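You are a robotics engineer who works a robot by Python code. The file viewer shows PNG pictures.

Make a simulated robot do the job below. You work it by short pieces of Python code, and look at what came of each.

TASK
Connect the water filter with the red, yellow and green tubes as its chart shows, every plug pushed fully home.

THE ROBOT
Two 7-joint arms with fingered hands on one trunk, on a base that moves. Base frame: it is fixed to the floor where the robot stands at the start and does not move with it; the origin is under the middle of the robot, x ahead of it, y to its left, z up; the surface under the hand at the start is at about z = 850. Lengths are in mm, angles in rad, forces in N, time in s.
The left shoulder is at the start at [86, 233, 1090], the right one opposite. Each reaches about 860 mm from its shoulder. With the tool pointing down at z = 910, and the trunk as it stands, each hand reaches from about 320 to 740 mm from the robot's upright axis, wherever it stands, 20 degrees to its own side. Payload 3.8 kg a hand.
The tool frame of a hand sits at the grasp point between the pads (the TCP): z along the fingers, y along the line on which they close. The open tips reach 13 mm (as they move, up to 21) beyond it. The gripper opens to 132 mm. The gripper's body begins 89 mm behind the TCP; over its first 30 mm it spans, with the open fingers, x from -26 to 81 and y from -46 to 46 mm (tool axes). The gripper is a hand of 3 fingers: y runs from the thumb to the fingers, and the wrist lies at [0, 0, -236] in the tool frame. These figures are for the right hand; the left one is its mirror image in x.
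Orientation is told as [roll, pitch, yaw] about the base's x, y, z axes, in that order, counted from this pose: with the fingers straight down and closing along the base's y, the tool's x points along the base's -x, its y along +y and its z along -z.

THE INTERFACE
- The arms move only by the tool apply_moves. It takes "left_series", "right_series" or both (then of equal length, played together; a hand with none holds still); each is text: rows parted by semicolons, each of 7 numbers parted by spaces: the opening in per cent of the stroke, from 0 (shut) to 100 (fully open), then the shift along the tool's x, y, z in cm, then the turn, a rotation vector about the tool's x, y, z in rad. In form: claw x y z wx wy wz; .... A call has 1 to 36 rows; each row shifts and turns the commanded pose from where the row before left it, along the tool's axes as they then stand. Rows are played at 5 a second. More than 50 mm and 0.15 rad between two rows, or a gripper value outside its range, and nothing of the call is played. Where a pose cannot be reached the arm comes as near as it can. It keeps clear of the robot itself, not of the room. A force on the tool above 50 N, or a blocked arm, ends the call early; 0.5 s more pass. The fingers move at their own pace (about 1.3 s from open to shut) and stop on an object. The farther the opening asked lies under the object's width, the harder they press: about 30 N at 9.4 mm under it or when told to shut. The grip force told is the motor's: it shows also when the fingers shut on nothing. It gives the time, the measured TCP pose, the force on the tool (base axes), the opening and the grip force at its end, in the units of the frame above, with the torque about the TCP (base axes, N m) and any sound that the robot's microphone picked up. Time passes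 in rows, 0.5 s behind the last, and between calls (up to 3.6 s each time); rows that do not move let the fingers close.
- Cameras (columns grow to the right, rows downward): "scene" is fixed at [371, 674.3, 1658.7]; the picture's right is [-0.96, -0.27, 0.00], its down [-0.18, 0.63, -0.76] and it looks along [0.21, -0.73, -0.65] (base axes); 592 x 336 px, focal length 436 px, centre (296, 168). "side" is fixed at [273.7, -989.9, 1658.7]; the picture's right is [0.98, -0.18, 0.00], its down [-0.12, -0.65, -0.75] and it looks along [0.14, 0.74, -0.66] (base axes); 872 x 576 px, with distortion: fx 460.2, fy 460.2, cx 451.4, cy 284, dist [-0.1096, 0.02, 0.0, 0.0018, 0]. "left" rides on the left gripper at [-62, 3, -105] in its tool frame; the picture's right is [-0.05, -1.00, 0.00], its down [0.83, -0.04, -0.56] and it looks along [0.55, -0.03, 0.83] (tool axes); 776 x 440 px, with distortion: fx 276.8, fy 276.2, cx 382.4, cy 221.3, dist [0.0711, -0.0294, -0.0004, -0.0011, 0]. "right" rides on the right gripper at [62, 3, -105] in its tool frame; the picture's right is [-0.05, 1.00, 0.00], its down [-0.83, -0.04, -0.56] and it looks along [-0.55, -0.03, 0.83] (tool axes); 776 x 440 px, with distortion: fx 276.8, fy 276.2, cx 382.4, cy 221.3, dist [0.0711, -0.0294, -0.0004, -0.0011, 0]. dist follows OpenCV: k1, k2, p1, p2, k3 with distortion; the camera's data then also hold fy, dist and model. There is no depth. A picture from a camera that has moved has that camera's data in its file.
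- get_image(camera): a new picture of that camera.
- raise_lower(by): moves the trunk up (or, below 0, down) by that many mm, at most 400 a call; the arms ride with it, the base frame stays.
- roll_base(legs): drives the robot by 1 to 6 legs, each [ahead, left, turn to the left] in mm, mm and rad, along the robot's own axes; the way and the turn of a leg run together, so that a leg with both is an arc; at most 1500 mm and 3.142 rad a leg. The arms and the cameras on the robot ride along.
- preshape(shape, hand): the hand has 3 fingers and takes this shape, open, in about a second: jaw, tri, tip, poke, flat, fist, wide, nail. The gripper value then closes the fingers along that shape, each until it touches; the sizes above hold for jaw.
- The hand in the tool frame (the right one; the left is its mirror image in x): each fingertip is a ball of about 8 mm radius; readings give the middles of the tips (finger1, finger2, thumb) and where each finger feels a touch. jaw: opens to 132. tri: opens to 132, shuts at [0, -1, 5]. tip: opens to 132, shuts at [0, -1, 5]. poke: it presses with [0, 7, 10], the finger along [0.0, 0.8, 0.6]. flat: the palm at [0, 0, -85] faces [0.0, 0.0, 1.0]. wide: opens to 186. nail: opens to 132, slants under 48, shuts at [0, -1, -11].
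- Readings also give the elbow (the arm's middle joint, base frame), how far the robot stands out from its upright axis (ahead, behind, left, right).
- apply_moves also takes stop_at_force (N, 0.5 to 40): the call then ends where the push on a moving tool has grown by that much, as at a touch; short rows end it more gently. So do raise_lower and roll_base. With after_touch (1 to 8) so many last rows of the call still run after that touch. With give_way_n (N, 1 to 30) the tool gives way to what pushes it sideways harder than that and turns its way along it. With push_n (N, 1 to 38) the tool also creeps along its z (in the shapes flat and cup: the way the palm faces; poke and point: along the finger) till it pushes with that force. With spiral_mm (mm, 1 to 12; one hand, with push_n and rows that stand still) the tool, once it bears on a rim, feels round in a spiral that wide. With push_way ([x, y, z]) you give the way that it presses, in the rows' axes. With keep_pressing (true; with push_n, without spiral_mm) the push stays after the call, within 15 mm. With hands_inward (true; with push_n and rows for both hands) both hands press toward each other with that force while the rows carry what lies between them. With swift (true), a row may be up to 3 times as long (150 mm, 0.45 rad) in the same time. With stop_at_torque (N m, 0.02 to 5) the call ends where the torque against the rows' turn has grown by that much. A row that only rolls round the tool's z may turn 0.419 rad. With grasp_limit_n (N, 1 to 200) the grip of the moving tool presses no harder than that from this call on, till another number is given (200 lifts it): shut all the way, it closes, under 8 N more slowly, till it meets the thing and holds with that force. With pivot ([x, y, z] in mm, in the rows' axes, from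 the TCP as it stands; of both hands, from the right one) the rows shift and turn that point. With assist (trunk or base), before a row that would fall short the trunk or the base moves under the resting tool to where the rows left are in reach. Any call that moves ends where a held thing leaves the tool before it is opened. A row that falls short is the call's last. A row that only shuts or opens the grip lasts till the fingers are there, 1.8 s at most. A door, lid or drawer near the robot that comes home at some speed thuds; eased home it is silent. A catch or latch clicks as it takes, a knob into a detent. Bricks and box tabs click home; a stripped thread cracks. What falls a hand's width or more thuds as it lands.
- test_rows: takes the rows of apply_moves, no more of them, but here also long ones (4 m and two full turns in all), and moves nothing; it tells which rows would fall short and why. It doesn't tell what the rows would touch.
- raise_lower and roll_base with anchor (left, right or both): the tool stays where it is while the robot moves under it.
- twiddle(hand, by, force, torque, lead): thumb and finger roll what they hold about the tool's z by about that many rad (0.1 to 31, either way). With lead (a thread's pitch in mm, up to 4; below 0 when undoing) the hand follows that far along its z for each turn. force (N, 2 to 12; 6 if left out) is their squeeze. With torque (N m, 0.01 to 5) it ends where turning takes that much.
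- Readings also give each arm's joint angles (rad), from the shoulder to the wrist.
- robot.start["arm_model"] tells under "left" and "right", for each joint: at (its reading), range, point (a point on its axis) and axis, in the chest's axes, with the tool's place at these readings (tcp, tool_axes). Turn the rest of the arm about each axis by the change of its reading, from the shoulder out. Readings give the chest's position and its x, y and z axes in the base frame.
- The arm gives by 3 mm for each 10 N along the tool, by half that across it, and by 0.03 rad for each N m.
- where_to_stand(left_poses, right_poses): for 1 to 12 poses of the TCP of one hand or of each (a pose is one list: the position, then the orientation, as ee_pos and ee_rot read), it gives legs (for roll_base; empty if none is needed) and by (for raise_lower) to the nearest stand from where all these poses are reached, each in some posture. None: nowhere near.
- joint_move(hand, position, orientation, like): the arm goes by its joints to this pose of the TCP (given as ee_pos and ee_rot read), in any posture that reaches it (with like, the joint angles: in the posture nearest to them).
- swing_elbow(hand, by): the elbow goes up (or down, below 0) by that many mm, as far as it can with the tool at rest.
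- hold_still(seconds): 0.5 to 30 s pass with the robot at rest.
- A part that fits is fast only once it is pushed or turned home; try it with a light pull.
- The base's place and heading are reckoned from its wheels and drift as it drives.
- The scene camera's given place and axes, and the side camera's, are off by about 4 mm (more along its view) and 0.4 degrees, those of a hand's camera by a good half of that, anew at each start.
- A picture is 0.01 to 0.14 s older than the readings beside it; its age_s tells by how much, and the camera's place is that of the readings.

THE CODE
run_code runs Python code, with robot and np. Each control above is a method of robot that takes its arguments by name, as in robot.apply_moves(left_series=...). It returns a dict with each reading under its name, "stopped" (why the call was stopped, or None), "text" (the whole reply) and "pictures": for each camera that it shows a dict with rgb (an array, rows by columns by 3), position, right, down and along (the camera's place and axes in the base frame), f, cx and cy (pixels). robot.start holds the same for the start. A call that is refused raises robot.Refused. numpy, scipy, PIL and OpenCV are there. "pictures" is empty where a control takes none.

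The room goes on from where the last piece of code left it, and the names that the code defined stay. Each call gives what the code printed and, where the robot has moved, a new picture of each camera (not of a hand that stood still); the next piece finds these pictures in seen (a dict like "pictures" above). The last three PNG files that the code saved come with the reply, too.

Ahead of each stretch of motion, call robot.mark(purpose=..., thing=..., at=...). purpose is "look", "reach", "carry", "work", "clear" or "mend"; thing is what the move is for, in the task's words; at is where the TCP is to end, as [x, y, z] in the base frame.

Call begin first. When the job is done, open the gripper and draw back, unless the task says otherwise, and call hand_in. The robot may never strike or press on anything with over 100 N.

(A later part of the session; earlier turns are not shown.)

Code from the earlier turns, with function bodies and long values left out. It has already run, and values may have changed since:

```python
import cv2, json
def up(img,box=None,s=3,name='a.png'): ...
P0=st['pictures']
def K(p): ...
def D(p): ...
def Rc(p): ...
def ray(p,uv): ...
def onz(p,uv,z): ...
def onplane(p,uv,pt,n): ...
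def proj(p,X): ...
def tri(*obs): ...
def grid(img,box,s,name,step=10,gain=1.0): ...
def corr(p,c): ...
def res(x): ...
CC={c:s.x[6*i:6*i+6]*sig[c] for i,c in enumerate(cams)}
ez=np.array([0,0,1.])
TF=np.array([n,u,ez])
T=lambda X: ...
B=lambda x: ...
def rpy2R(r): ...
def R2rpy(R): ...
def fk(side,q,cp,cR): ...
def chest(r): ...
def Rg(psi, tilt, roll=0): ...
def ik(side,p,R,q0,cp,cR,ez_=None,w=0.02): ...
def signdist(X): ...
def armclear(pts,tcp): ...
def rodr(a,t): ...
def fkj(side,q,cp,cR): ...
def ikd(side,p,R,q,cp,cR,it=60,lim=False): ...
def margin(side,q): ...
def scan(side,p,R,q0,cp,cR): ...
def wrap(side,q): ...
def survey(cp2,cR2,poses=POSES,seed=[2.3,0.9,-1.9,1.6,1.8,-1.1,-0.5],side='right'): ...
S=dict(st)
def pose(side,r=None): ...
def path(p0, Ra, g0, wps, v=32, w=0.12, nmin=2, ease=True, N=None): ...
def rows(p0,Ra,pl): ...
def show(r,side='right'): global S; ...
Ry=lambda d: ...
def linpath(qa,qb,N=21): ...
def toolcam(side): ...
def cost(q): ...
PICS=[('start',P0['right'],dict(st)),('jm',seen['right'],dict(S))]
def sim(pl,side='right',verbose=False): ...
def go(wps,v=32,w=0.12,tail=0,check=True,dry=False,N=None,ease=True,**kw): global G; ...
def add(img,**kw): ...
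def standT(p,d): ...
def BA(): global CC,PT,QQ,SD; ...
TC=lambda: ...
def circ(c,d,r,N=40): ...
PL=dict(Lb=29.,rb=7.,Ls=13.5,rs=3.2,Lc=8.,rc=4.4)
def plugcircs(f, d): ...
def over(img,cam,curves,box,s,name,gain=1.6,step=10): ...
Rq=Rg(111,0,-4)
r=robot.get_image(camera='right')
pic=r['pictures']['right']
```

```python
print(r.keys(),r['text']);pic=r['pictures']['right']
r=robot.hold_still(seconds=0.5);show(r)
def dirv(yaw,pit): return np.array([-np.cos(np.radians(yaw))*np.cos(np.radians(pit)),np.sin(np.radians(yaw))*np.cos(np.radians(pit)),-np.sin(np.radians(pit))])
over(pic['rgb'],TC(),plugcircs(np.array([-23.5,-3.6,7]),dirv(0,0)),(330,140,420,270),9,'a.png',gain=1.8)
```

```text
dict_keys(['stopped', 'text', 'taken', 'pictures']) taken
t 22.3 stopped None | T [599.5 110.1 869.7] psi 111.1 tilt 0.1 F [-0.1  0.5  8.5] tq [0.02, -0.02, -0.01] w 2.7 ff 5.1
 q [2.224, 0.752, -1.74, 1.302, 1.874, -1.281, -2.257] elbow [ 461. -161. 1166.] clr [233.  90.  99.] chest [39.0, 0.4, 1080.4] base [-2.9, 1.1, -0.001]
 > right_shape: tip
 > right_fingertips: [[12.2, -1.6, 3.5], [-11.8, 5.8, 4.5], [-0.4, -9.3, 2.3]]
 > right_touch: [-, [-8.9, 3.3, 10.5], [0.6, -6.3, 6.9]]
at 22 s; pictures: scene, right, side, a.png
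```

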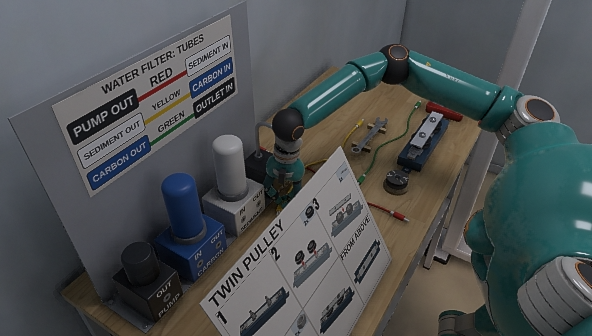

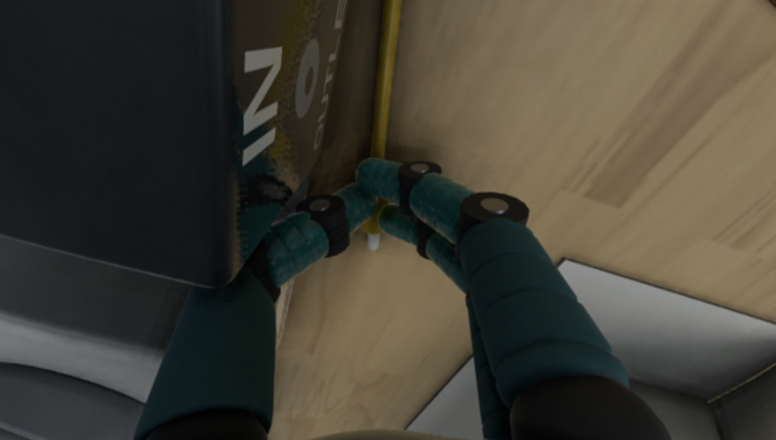

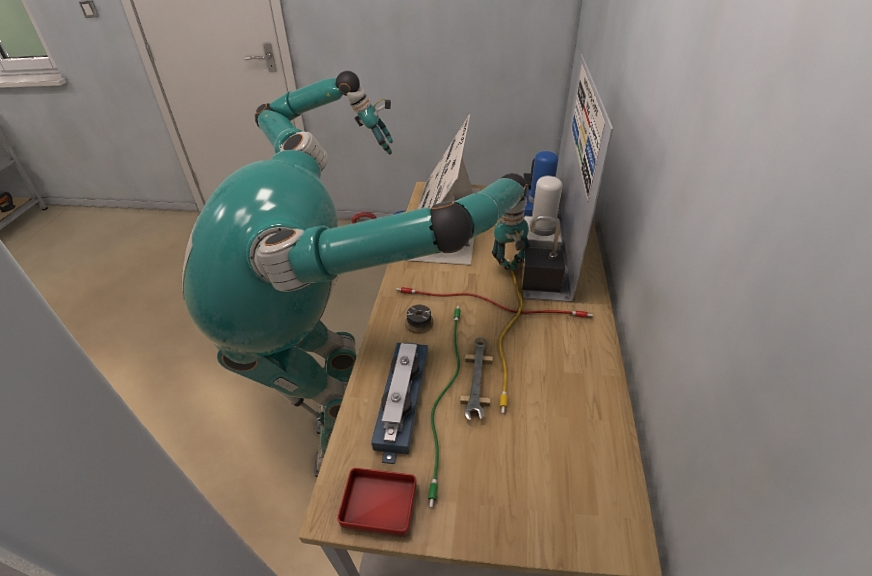

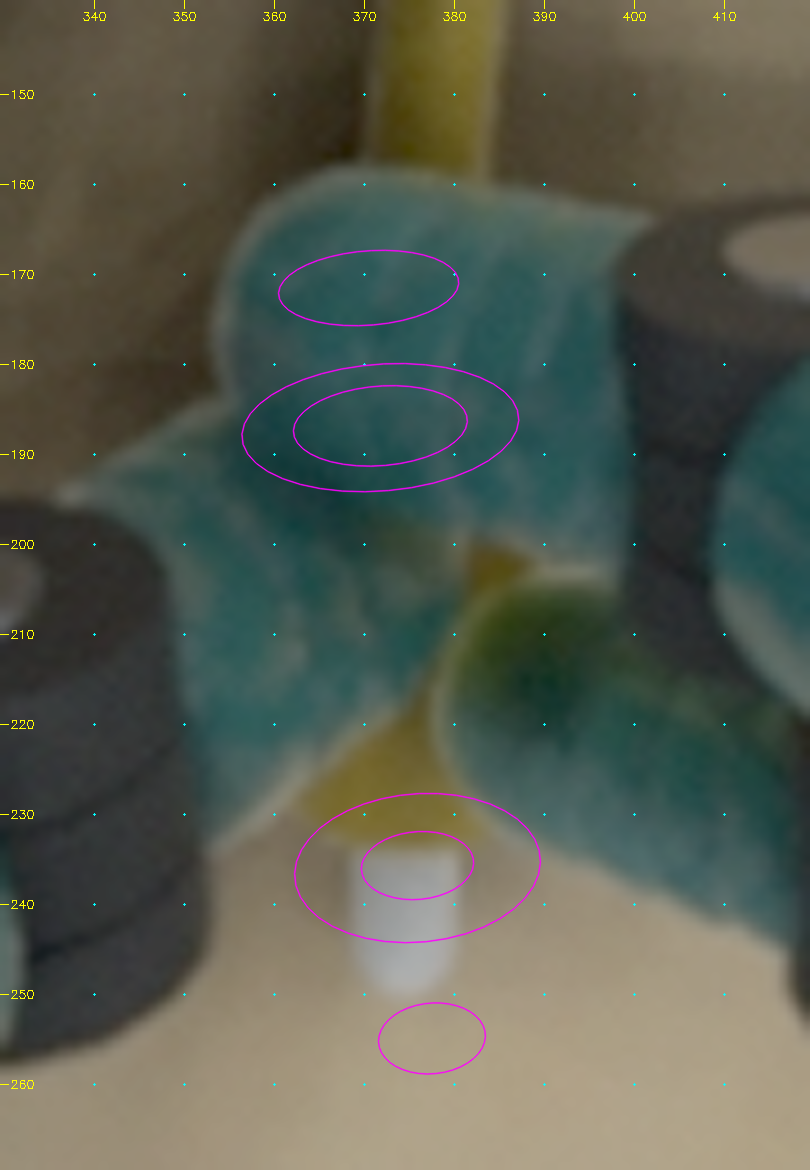

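```python
robot.mark(purpose='mend',thing='yellow tube plug',at=list(B((550,103,886))))
r=robot.apply_moves(right_series='12 0 0 0 0 0 0');G=12;show(r)
r=go([(B((580,104,865.5)),Rg(110,0,-2),12),(B((551,101,865)),Rg(108,0,0),12)],v=9,w=0.05)
```

```text
t 24.5 stopped None | T [600.5 110.  871.4] psi 111.1 tilt 0.1 F [1.  0.5 1.6] tq [-0.01, 0.0, -0.01] w 17.4 ff 0.0
 q [2.225, 0.754, -1.738, 1.304, 1.874, -1.285, -2.257] elbow [ 463. -161. 1170.] clr [233.  90. 100.] chest [39.5, 0.3, 1080.4] base [-2.9, 1.1, -0.001]
 > right_shape: tip
 > right_fingertips: [[12.0, 16.6, 4.7], [-12.3, 16.0, 5.0], [-0.4, -16.8, 4.0]]
 > right_touch: [-, [-9.1, 11.9, 10.2], -]
 > right joints allow a turn about the tool's z of: [5.585, -0.698]
sim: rows 8 err 0.0 clr 66 margin 0.72 q [ 2.24  0.8  -1.75  1.47  1.9  -1.29 -2.1 ] elbow [ 462. -175. 1175.]
t 26.6 stopped None | T [554.2 101.  867.5] psi 107.8 tilt -0.5 F [ 7.2  0.6 16.1] tq [-0.19, 0.07, 0.09] w 15.6 ff 0.0
 q [2.229, 0.792, -1.723, 1.456, 1.888, -1.312, -2.096] elbow [ 463. -177. 1172.] clr [245.  66.  68.] chest [39.2, 0.2, 1080.5] base [-2.9, 1.1, -0.001]
 > right_shape: tip
 > right_fingertips: [[12.3, 13.1, 3.9], [-12.3, 16.0, 5.0], [-0.4, -16.8, 4.0]]
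 > right_touch: [[7.1, 10.0, 5.9], -, -]
 > right joints allow a turn about the tool's z of: [5.411, -0.873]
at 27 s; pictures: scene, right, side
```

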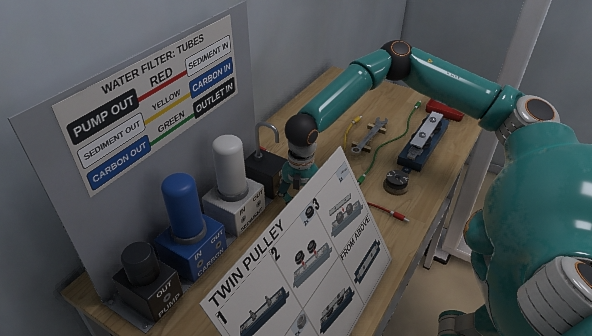

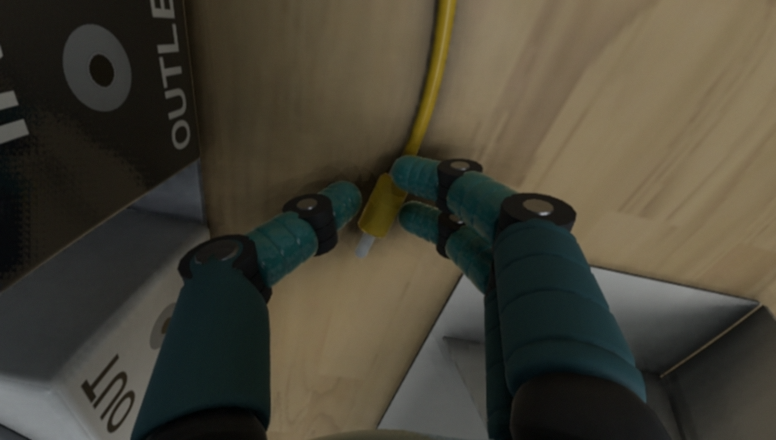

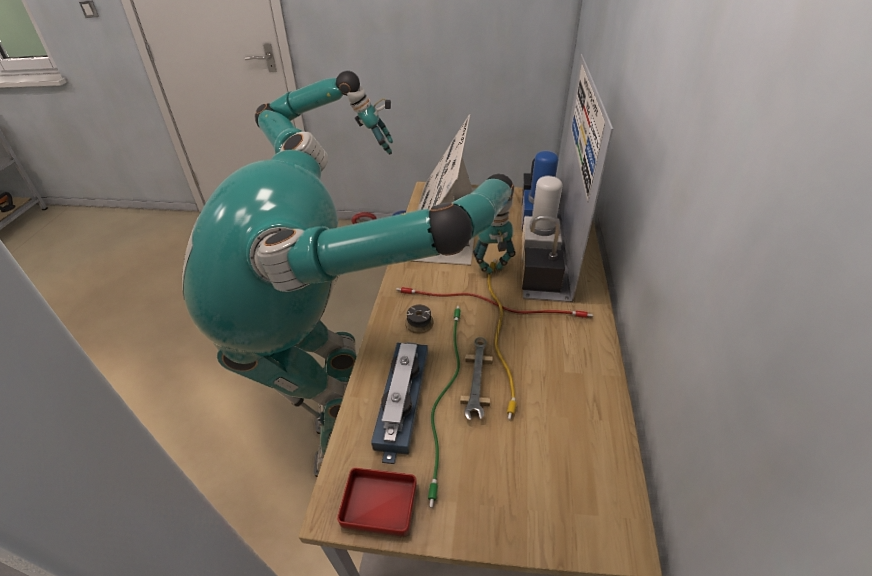

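```python
def cmdpose():
    p,R=pose('right');f=R.T@np.array(S['right_contact_force'])
    if np.linalg.norm(f)<1.5: return p,R
    return p-R@(f*[.15,.15,.3]),R
def go(wps,v=32,w=0.12,tail=0,check=True,dry=False,N=None,ease=True,start=None,**kw):
    global G
    p,R=start or cmdpose();pl=path(p,R,G,wps,v=v,w=w,N=N,ease=ease);pl+= [pl[-1]]*tail
    c,e=sim(pl,verbose=dry);rs=rows(p,R,pl)
    if dry: return pl
    if check and (c<8 or e>3): print('NOT PLAYED');return
    r=robot.apply_moves(right_series=rs,**kw);G=pl[-1][2];show(r)
    return r
def snap(nm):
    pic=robot.get_image(camera='right')['pictures']['right'];PICS.append((nm,pic,dict(S)));return pic
PICS.append(('h4',seen['right'],dict(S)))
r=go([(B((553,101,872)),Rg(106,0,0),18),(B((548,103,892)),Rg(100,0,0),30)],v=10,w=0.06)
r=robot.preshape(shape='nail',hand='right');show(r)
```

```text
sim: rows 6 err 0.0 clr 63 margin 0.67 q [ 2.27  0.81 -1.72  1.47  1.93 -1.34 -1.96] elbow [ 459. -176. 1187.]
t 28.3 stopped None | T [545.4 103.8 889.2] psi 100.0 tilt 0.1 F [-0.1  0.5  0.1] tq [-0.02, 0.01, 0.03] w 44.1 ff 4.6
 q [2.262, 0.805, -1.717, 1.468, 1.937, -1.339, -1.96] elbow [ 459. -176. 1189.] clr [250.  63.  64.] chest [38.8, 0.2, 1080.7] base [-2.9, 1.1, -0.001]
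 > right_shape: tip
 > right_fingertips: [[12.2, 38.4, 4.8], [-12.1, 27.9, 5.0], [0.5, -29.1, 3.7]]
 > right joints allow a turn about the tool's z of: [5.411, -1.047]
t 29.2 stopped None | T [545.5 103.7 888.9] psi 100.0 tilt 0.1 F [-0.2 -0.7  0. ] tq [-0.03, -0.02, 0.01] w 130.8 ff 0.1
 q [2.26, 0.805, -1.717, 1.468, 1.937, -1.339, -1.96] elbow [ 458. -175. 1187.] clr [250.  63.  64.] chest [38.8, 0.2, 1080.7] base [-2.9, 1.1, -0.001]
 > right_fingertips: [[12.4, 71.0, 5.9], [-11.2, 70.5, 6.4], [-0.1, -71.7, 4.4]]
at 29 s; pictures: scene, right, side
```

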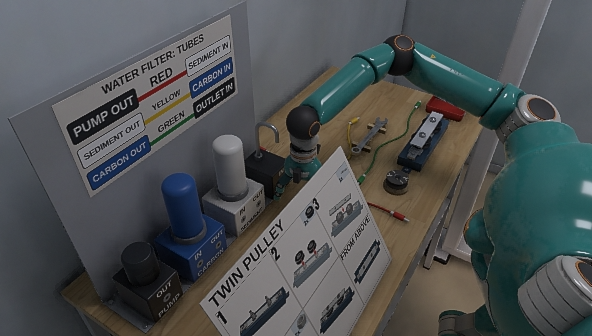

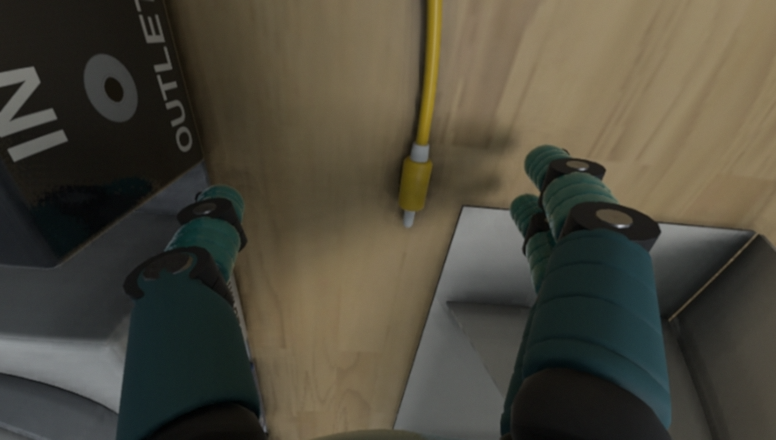

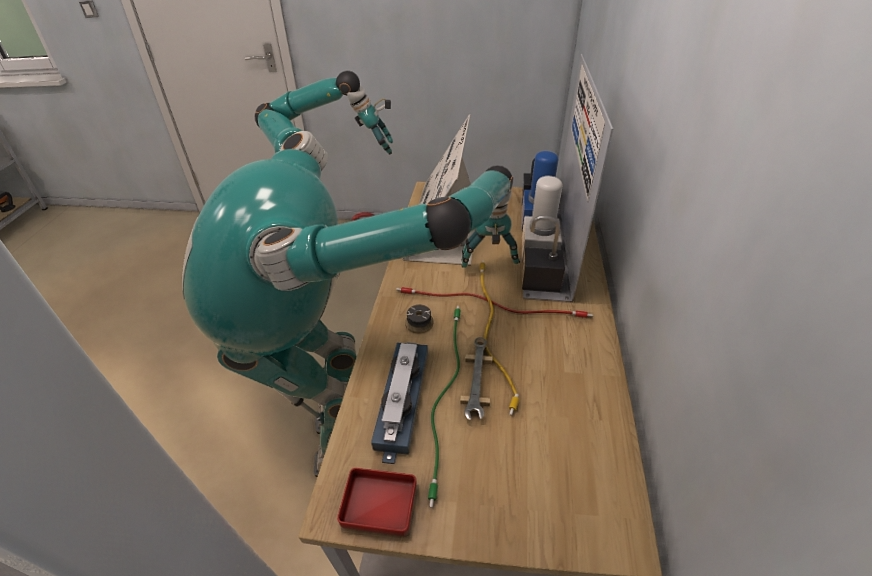

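```python
PICS.append(('h5',seen['right'],dict(S)))
HC=lambda p: standT(corr(p,CC['right']),SD[-1])
FC=lambda c: corr(P0[c],CC[c])
grid(seen['side']['rgb'],(440,240,560,430),7,'a.png',gain=1.1)
grid(seen['scene']['rgb'],(310,100,400,180),10,'b.png',gain=1.5)
pic=seen['right']
def plugmask(rgb,col):
    hsv=cv2.cvtColor(rgb,cv2.COLOR_RGB2HSV).astype(int);h,s_,v=hsv[...,0],hsv[...,1],hsv[...,2]
    return {'y':(h>=19)&(h<=34)&(s_>150),'g':(h>=50)&(h<=78)&(s_>110),'r':((h<=6)|(h>=172))&(s_>140)}[col]
a=onz(HC(pic),(420,153),858.5);b=onz(HC(pic),(407.8,226),858.5);print(T(a),T(b),np.linalg.norm(a-b))
d=(b-a)/np.linalg.norm(b-a);f=(a+b)/2+d*(31.75-(31.75+13)/2)
over(pic['rgb'],HC(pic),plugcircs(f,d),(370,120,460,240),9,'c.png');print(T(f),TF@d)
```

```text
[524.28  88.68 858.5 ] [522.58 134.34 858.5 ] 45.6965830886388
[523.08 120.88 858.5 ] [-0.04  1.    0.  ]
at 29 s; pictures: a.png, b.png, c.png
```

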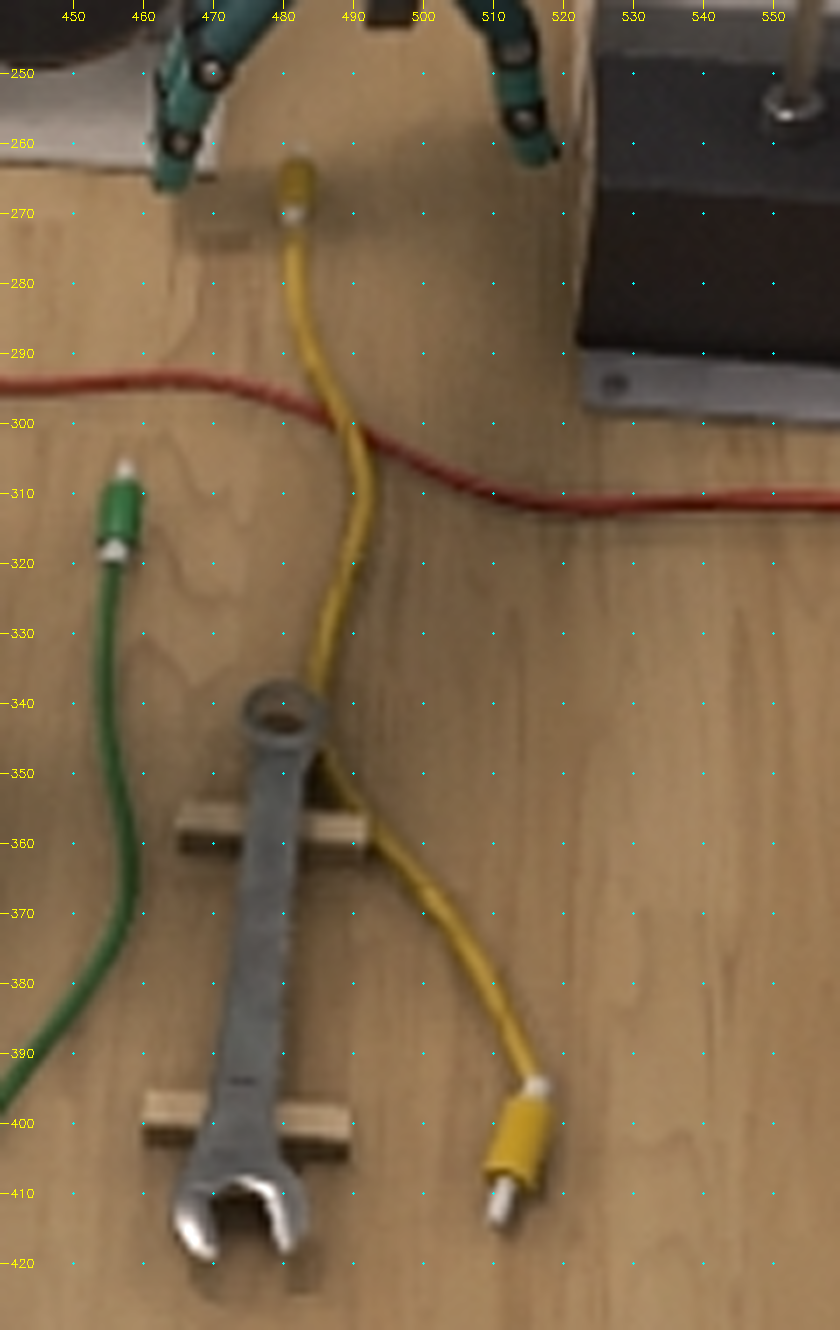

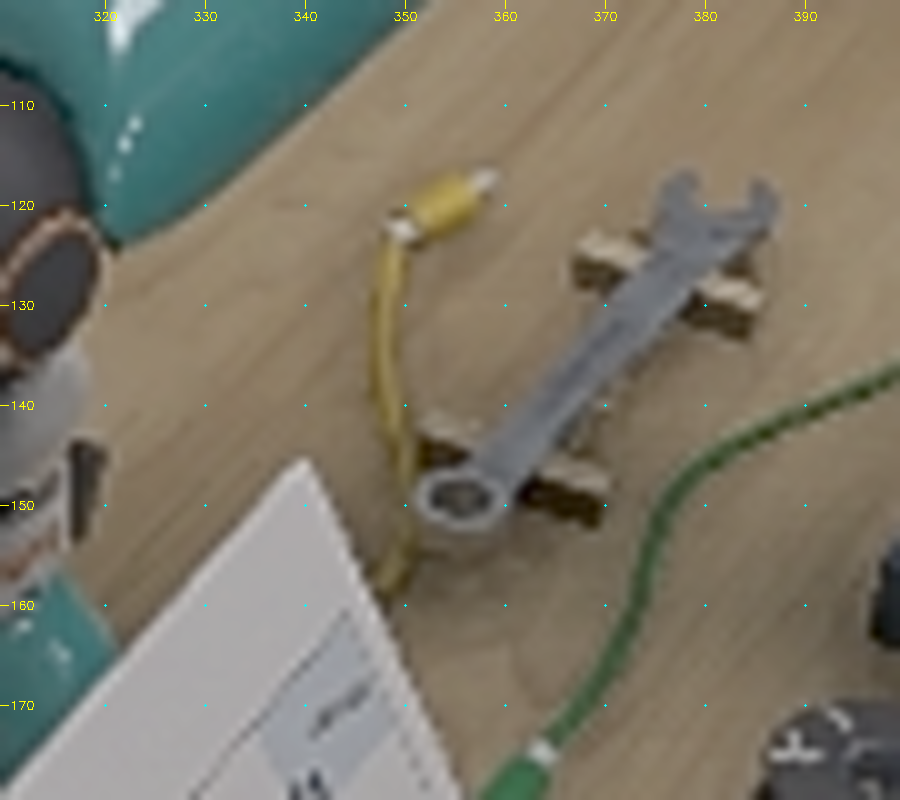

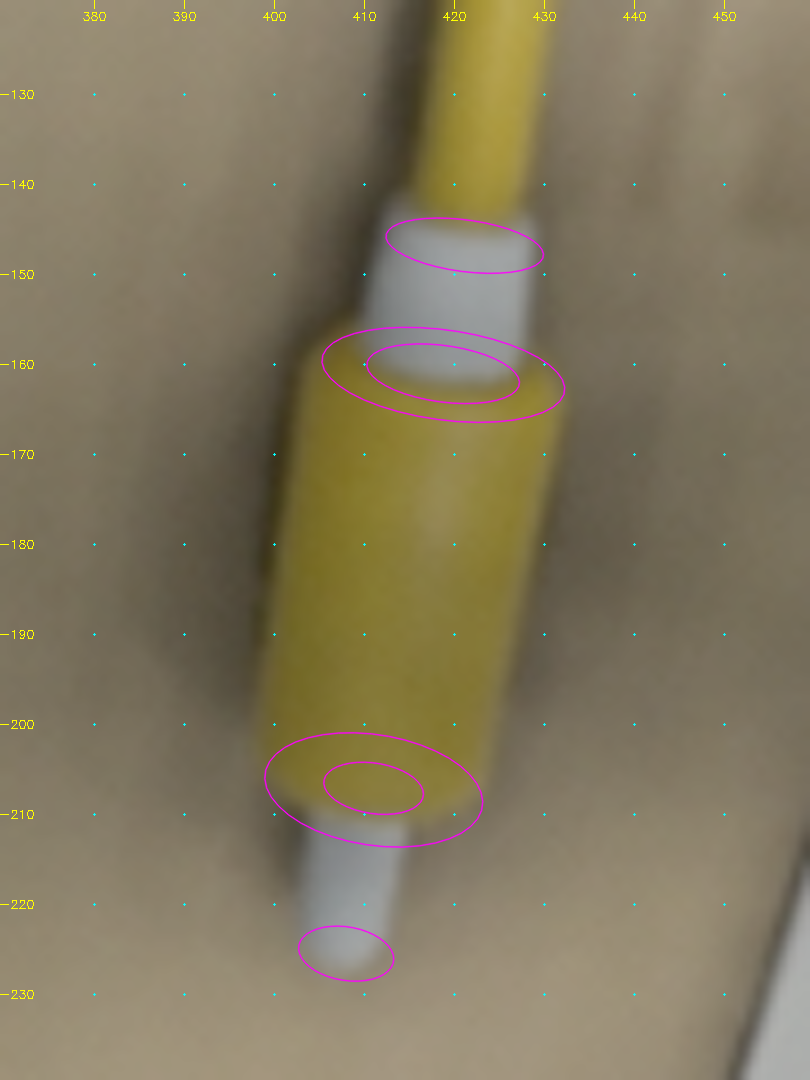

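```python
G=100
f=B((523.6,119.3,858.5));psi=92.5;d=B((np.cos(np.radians(psi)),np.sin(np.radians(psi)),0))
g=f-17*d
robot.mark(purpose='reach',thing='yellow tube plug',at=list(g))
r=go([(g+ez*26,Rg(psi,0),40),(g+ez*18,Rg(psi,0),18.5)],N=6,ease=False,tail=1)
```

```text
sim: rows 7 err 0.0 clr 41 margin 0.68 q [ 2.27  0.81 -1.75  1.57  1.91 -1.28 -1.75] elbow [ 458. -179. 1188.]
t 31.1 stopped None | T [523.2 100.8 876.2] psi 92.5 tilt 0.3 F [ 0.3  0.5 -0.2] tq [-0.01, -0.03, -0.01] w 42.7 ff 0.0
 q [2.286, 0.824, -1.759, 1.587, 1.916, -1.267, -1.744] elbow [ 459. -182. 1192.] clr [255.  40.  40.] chest [39.8, 0.7, 1078.9] base [-2.9, 1.1, -0.001]
 > right_fingertips: [[12.6, 22.1, -11.2], [-12.1, 22.3, -11.0], [0.5, -31.0, -10.8]]
 > right joints allow a turn about the tool's z of: [5.236, -1.222]
at 31 s; pictures: scene, right, side
```

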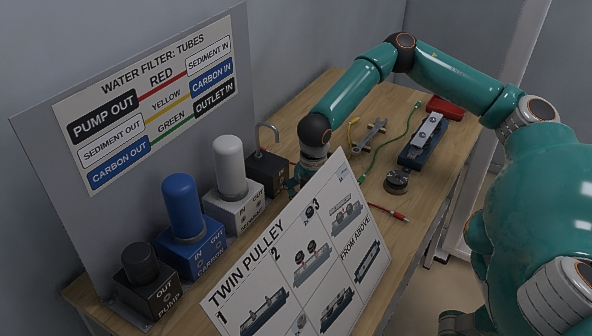

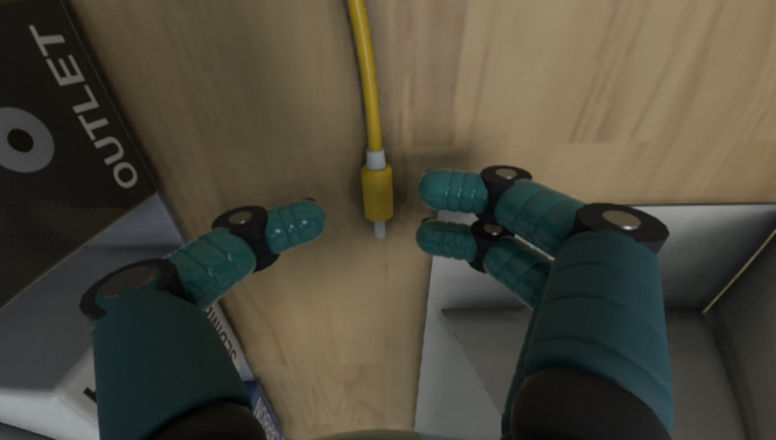

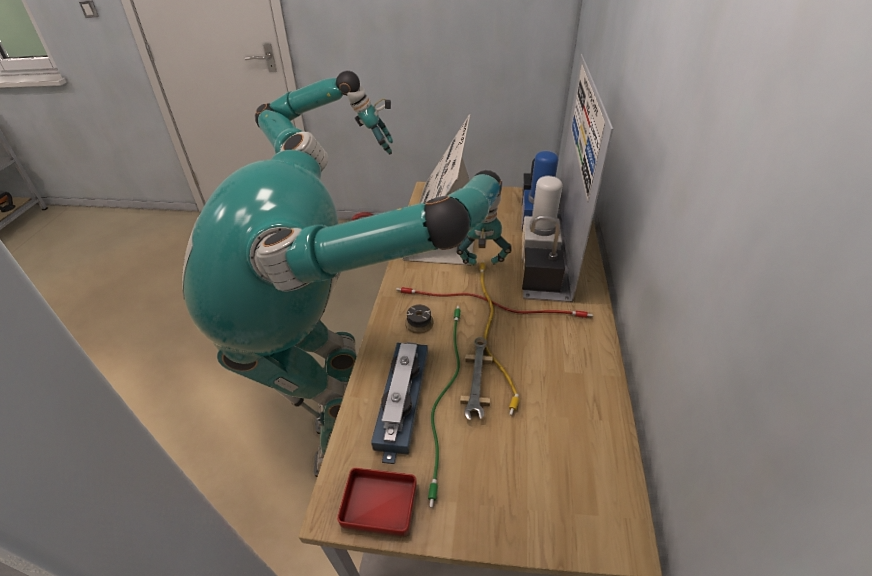

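```python
PICS.append(('h6',seen['right'],dict(S)));pic=seen['right']
a=onz(HC(pic),(375.5,159),858.5);b=onz(HC(pic),(380.5,236),858.5);print(T(a),T(b),np.linalg.norm(a-b))
r=go([(g+ez*(-4),Rg(psi,0),18.5)],N=3,ease=False,stop_at_force=3)
```

```text
[525.84  89.31 858.5 ] [524.12 135.43 858.5 ] 46.149333665577046
sim: rows 3 err 0.0 clr 41 margin 0.69 q [ 2.25  0.8  -1.78  1.58  1.89 -1.24 -1.74] elbow [ 461. -176. 1179.]
t 32.6 stopped None | T [525.5 101.9 854.3] psi 92.5 tilt -0.3 F [ 0.1  0.  -1.2] tq [0.0, 0.02, 0.0] w 24.0 ff 0.1
 q [2.248, 0.799, -1.768, 1.569, 1.89, -1.248, -1.74] elbow [ 462. -175. 1177.] clr [247.  45.  46.] chest [39.7, 0.7, 1078.9] base [-2.9, 1.1, -0.001]
 > right_fingertips: [[12.0, 20.3, -11.5], [-12.0, 19.8, -11.0], [0.0, -21.8, -11.4]]
 > right joints allow a turn about the tool's z of: [5.236, -1.222]
at 33 s; pictures: scene, right, side
```

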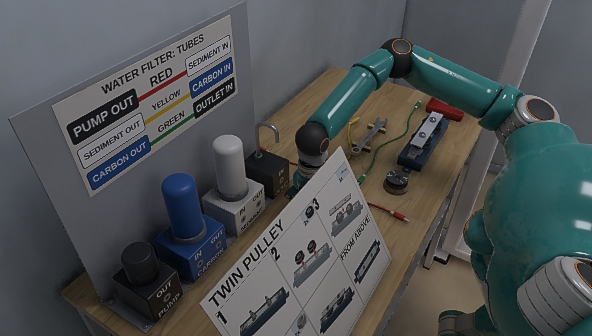

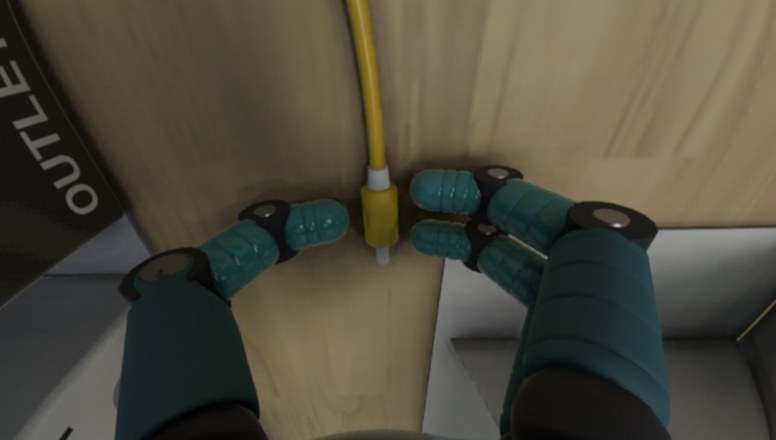

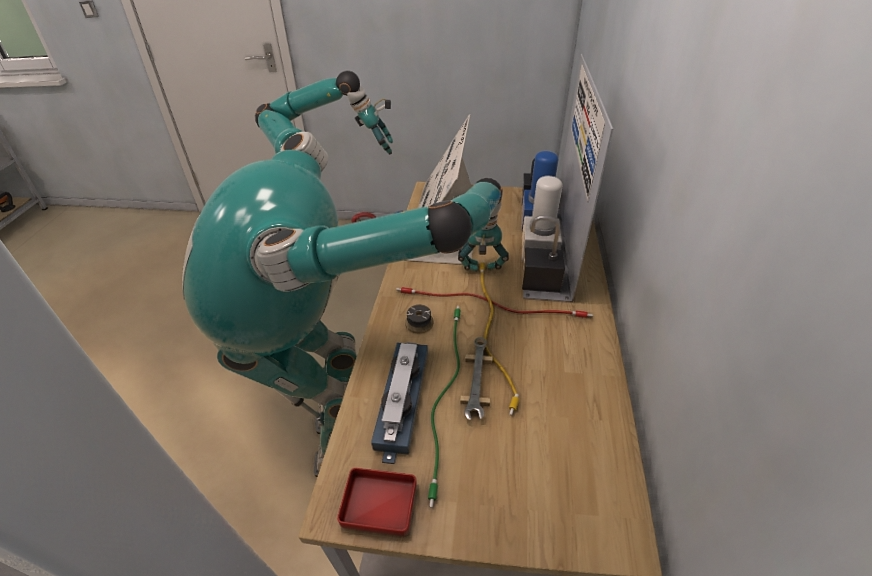

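```python
PICS.append(('h7',seen['right'],dict(S)))
for uv in [(378.5,177),(382.5,263)]: print(onplane(TC(),uv,[0,0,-4.2],ez))
r=robot.apply_moves(right_series='18.5 0 0 0.3 0 0 0; 18.5 0 0 0 0 0 0; 18.5 0 0 0 0 0 0; 18.5 0 0 0 0 0 0',push_n=3);show(r)
if T(r['right_contact_force'])[2]>1.5:
    r=robot.apply_moves(right_series='0 0 0 0 0 0 0; 0 0 0 0 0 0 0; 0 0 0 0 0 0 0',push_n=3,grasp_limit_n=5);G=0;show(r)
pic=snap('y1g')
grid(pic['rgb'],(300,140,480,300),7,'a.png',gain=1.8)
```

```text
[14.35  0.21 -4.2 ]
[-32.25  -0.67  -4.2 ]
t 33.8 stopped None | T [525.4 101.4 846.9] psi 92.5 tilt -0.3 F [-0.1 -1.   1.4] tq [0.02, -0.02, 0.0] w 24.1 ff 0.0
 q [2.236, 0.794, -1.77, 1.569, 1.878, -1.237, -1.735] elbow [ 464. -171. 1174.] clr [245.  46.  48.] chest [39.6, 0.7, 1078.9] base [-2.9, 1.1, -0.001]
 > right_fingertips: [[12.0, 20.3, -11.5], [-12.0, 19.8, -11.0], [0.0, -21.8, -11.4]]
 > right_touch: [-, [-13.7, 17.3, -2.9], [-1.0, -21.5, -3.2]]
 > right joints allow a turn about the tool's z of: [5.236, -1.222]
at 34 s; pictures: scene, right, side, a.png
```

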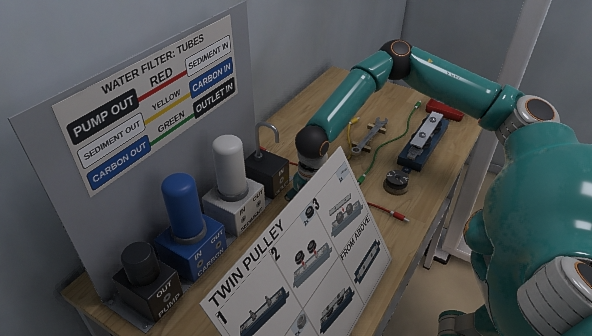

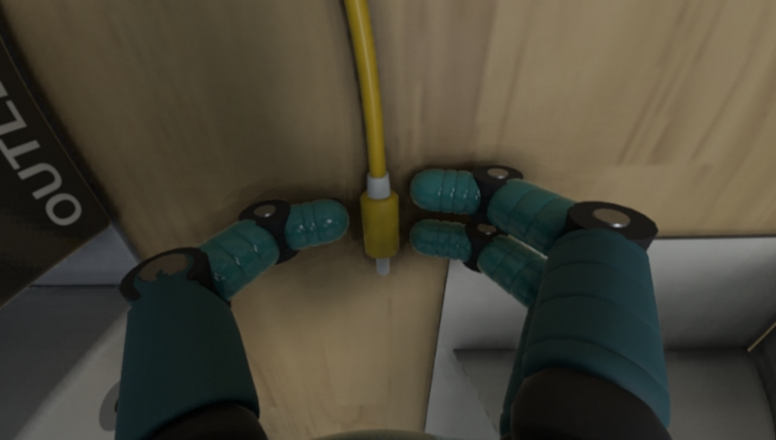

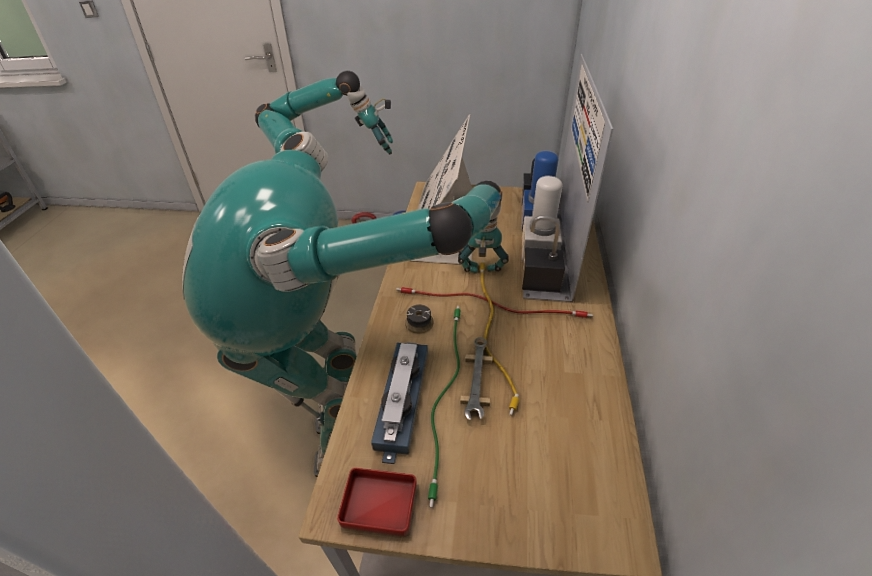

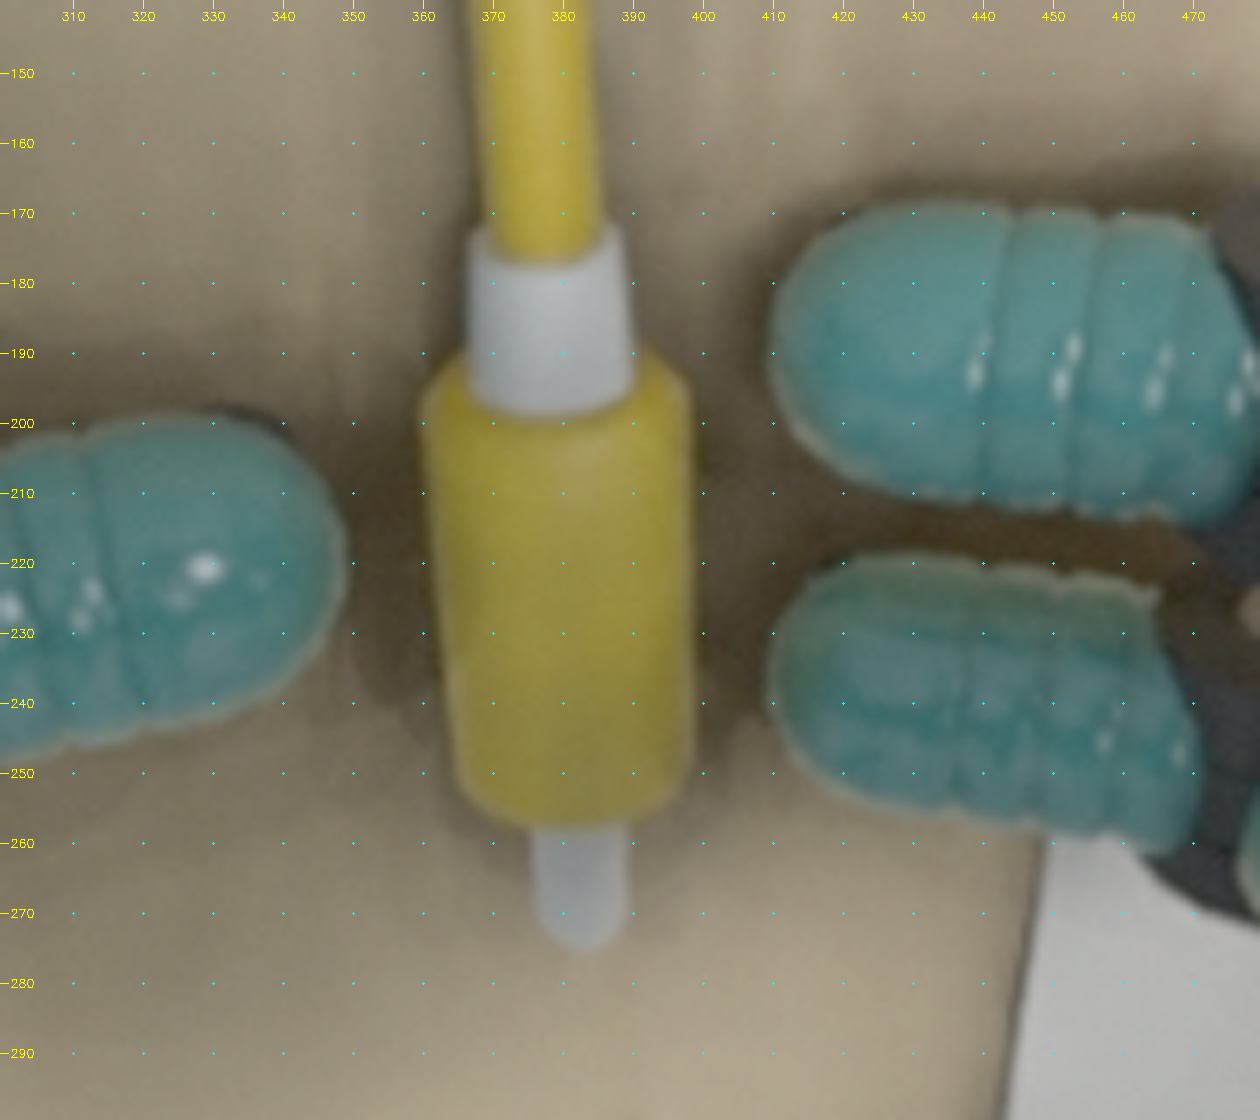

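```python
r=robot.apply_moves(right_series='0 0 0 0 0 0 0; 0 0 0 0 0 0 0; 0 0 0 0 0 0 0',push_n=3,grasp_limit_n=5);G=0;show(r)
pic=snap('y1g2')
grid(pic['rgb'],(300,140,480,300),7,'a.png',gain=1.8)
```

```text
t 35.3 stopped None | T [524.8 101.5 846.5] psi 92.6 tilt -0.3 F [ 0.2 -0.7  3. ] tq [0.03, 0.01, 0.01] w 11.0 ff 4.5
 q [2.234, 0.794, -1.768, 1.569, 1.878, -1.239, -1.737] elbow [ 464. -171. 1174.] clr [245.  47.  48.] chest [39.5, 0.7, 1078.9] base [-2.9, 1.1, -0.001]
 > right_fingertips: [[11.4, 11.4, -11.2], [-11.7, 11.7, -11.3], [-0.1, -14.6, -12.9]]
 > right_touch: [[9.2, 9.2, -7.7], [-11.2, 8.5, -7.1], [-0.3, -7.8, -12.8]]
 > right joints allow a turn about the tool's z of: [5.236, -1.222]
at 35 s; pictures: scene, right, side, a.png
```

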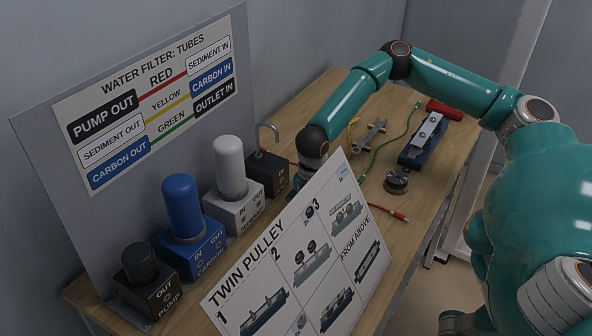

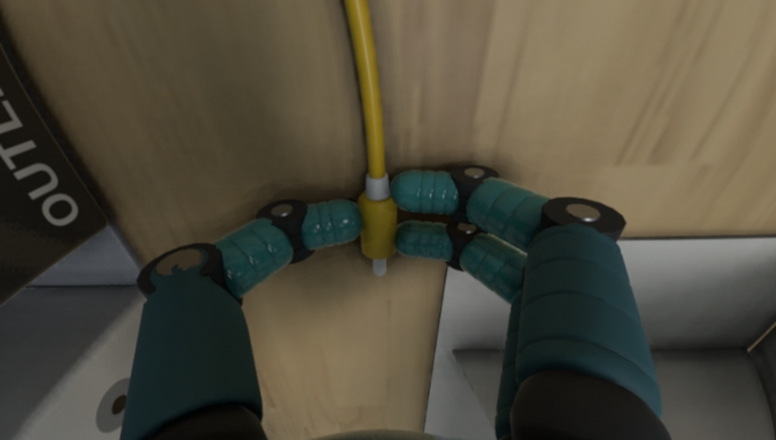

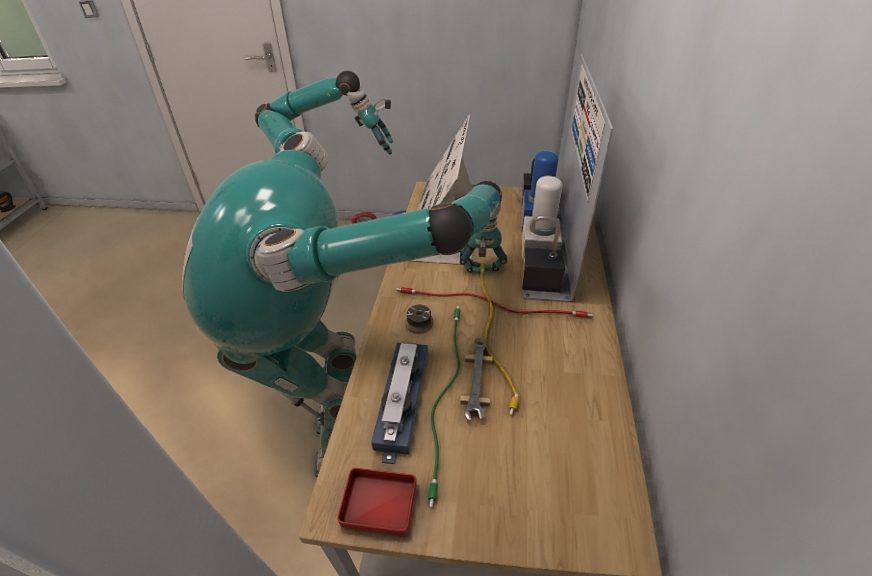

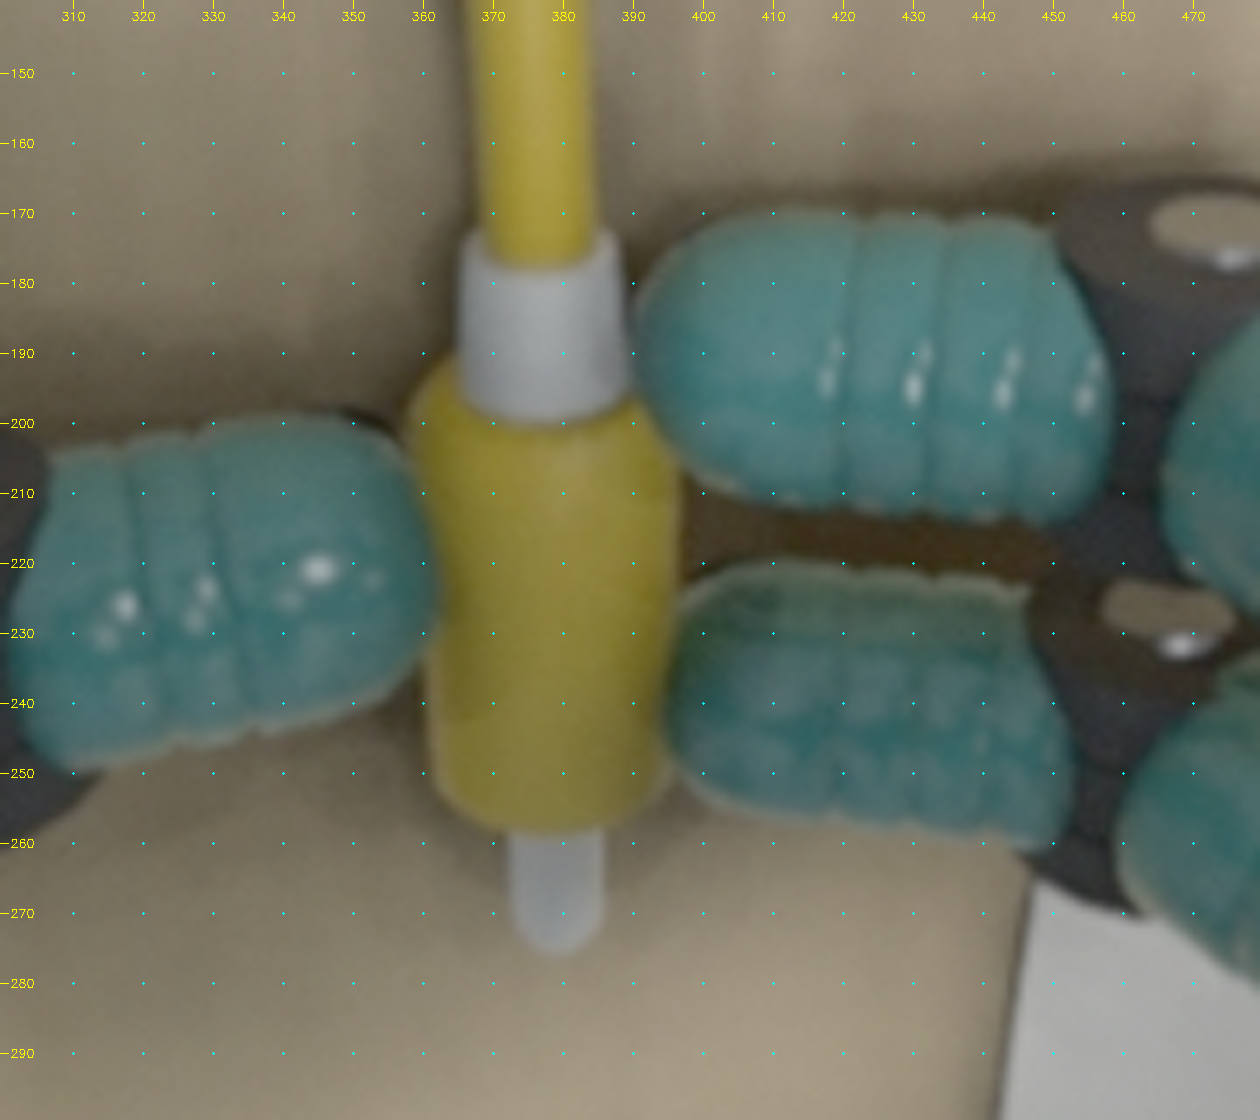

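```python
r=robot.apply_moves(right_series='0 0 0 0 0 0 0; 0 0 0 0 0 0 0; 0 0 0 0 0 0 0; 0 0 0 0 0 0 0',grasp_limit_n=14);show(r)
pic=snap('y1g3')
grid(pic['rgb'],(300,140,480,300),7,'a.png',gain=1.8)
```

```text
t 36.3 stopped None | T [524.9 103.4 846.2] psi 92.5 tilt -0.3 F [-0.5  0.   1.8] tq [0.0, 0.0, -0.01] w 10.2 ff 10.1
 q [2.234, 0.794, -1.768, 1.569, 1.878, -1.239, -1.735] elbow [ 464. -171. 1174.] clr [245.  47.  48.] chest [39.6, 0.7, 1078.9] base [-2.9, 1.1, -0.001]
 > right_fingertips: [[11.4, 11.4, -11.2], [-12.3, 12.5, -12.4], [-0.4, -14.2, -12.5]]
 > right_touch: [[10.0, 7.2, -9.8], [-10.8, 7.1, -9.4], [0.1, -8.2, -12.4]]
 > right joints allow a turn about the tool's z of: [5.236, -1.222]
at 36 s; pictures: scene, side, a.png
```

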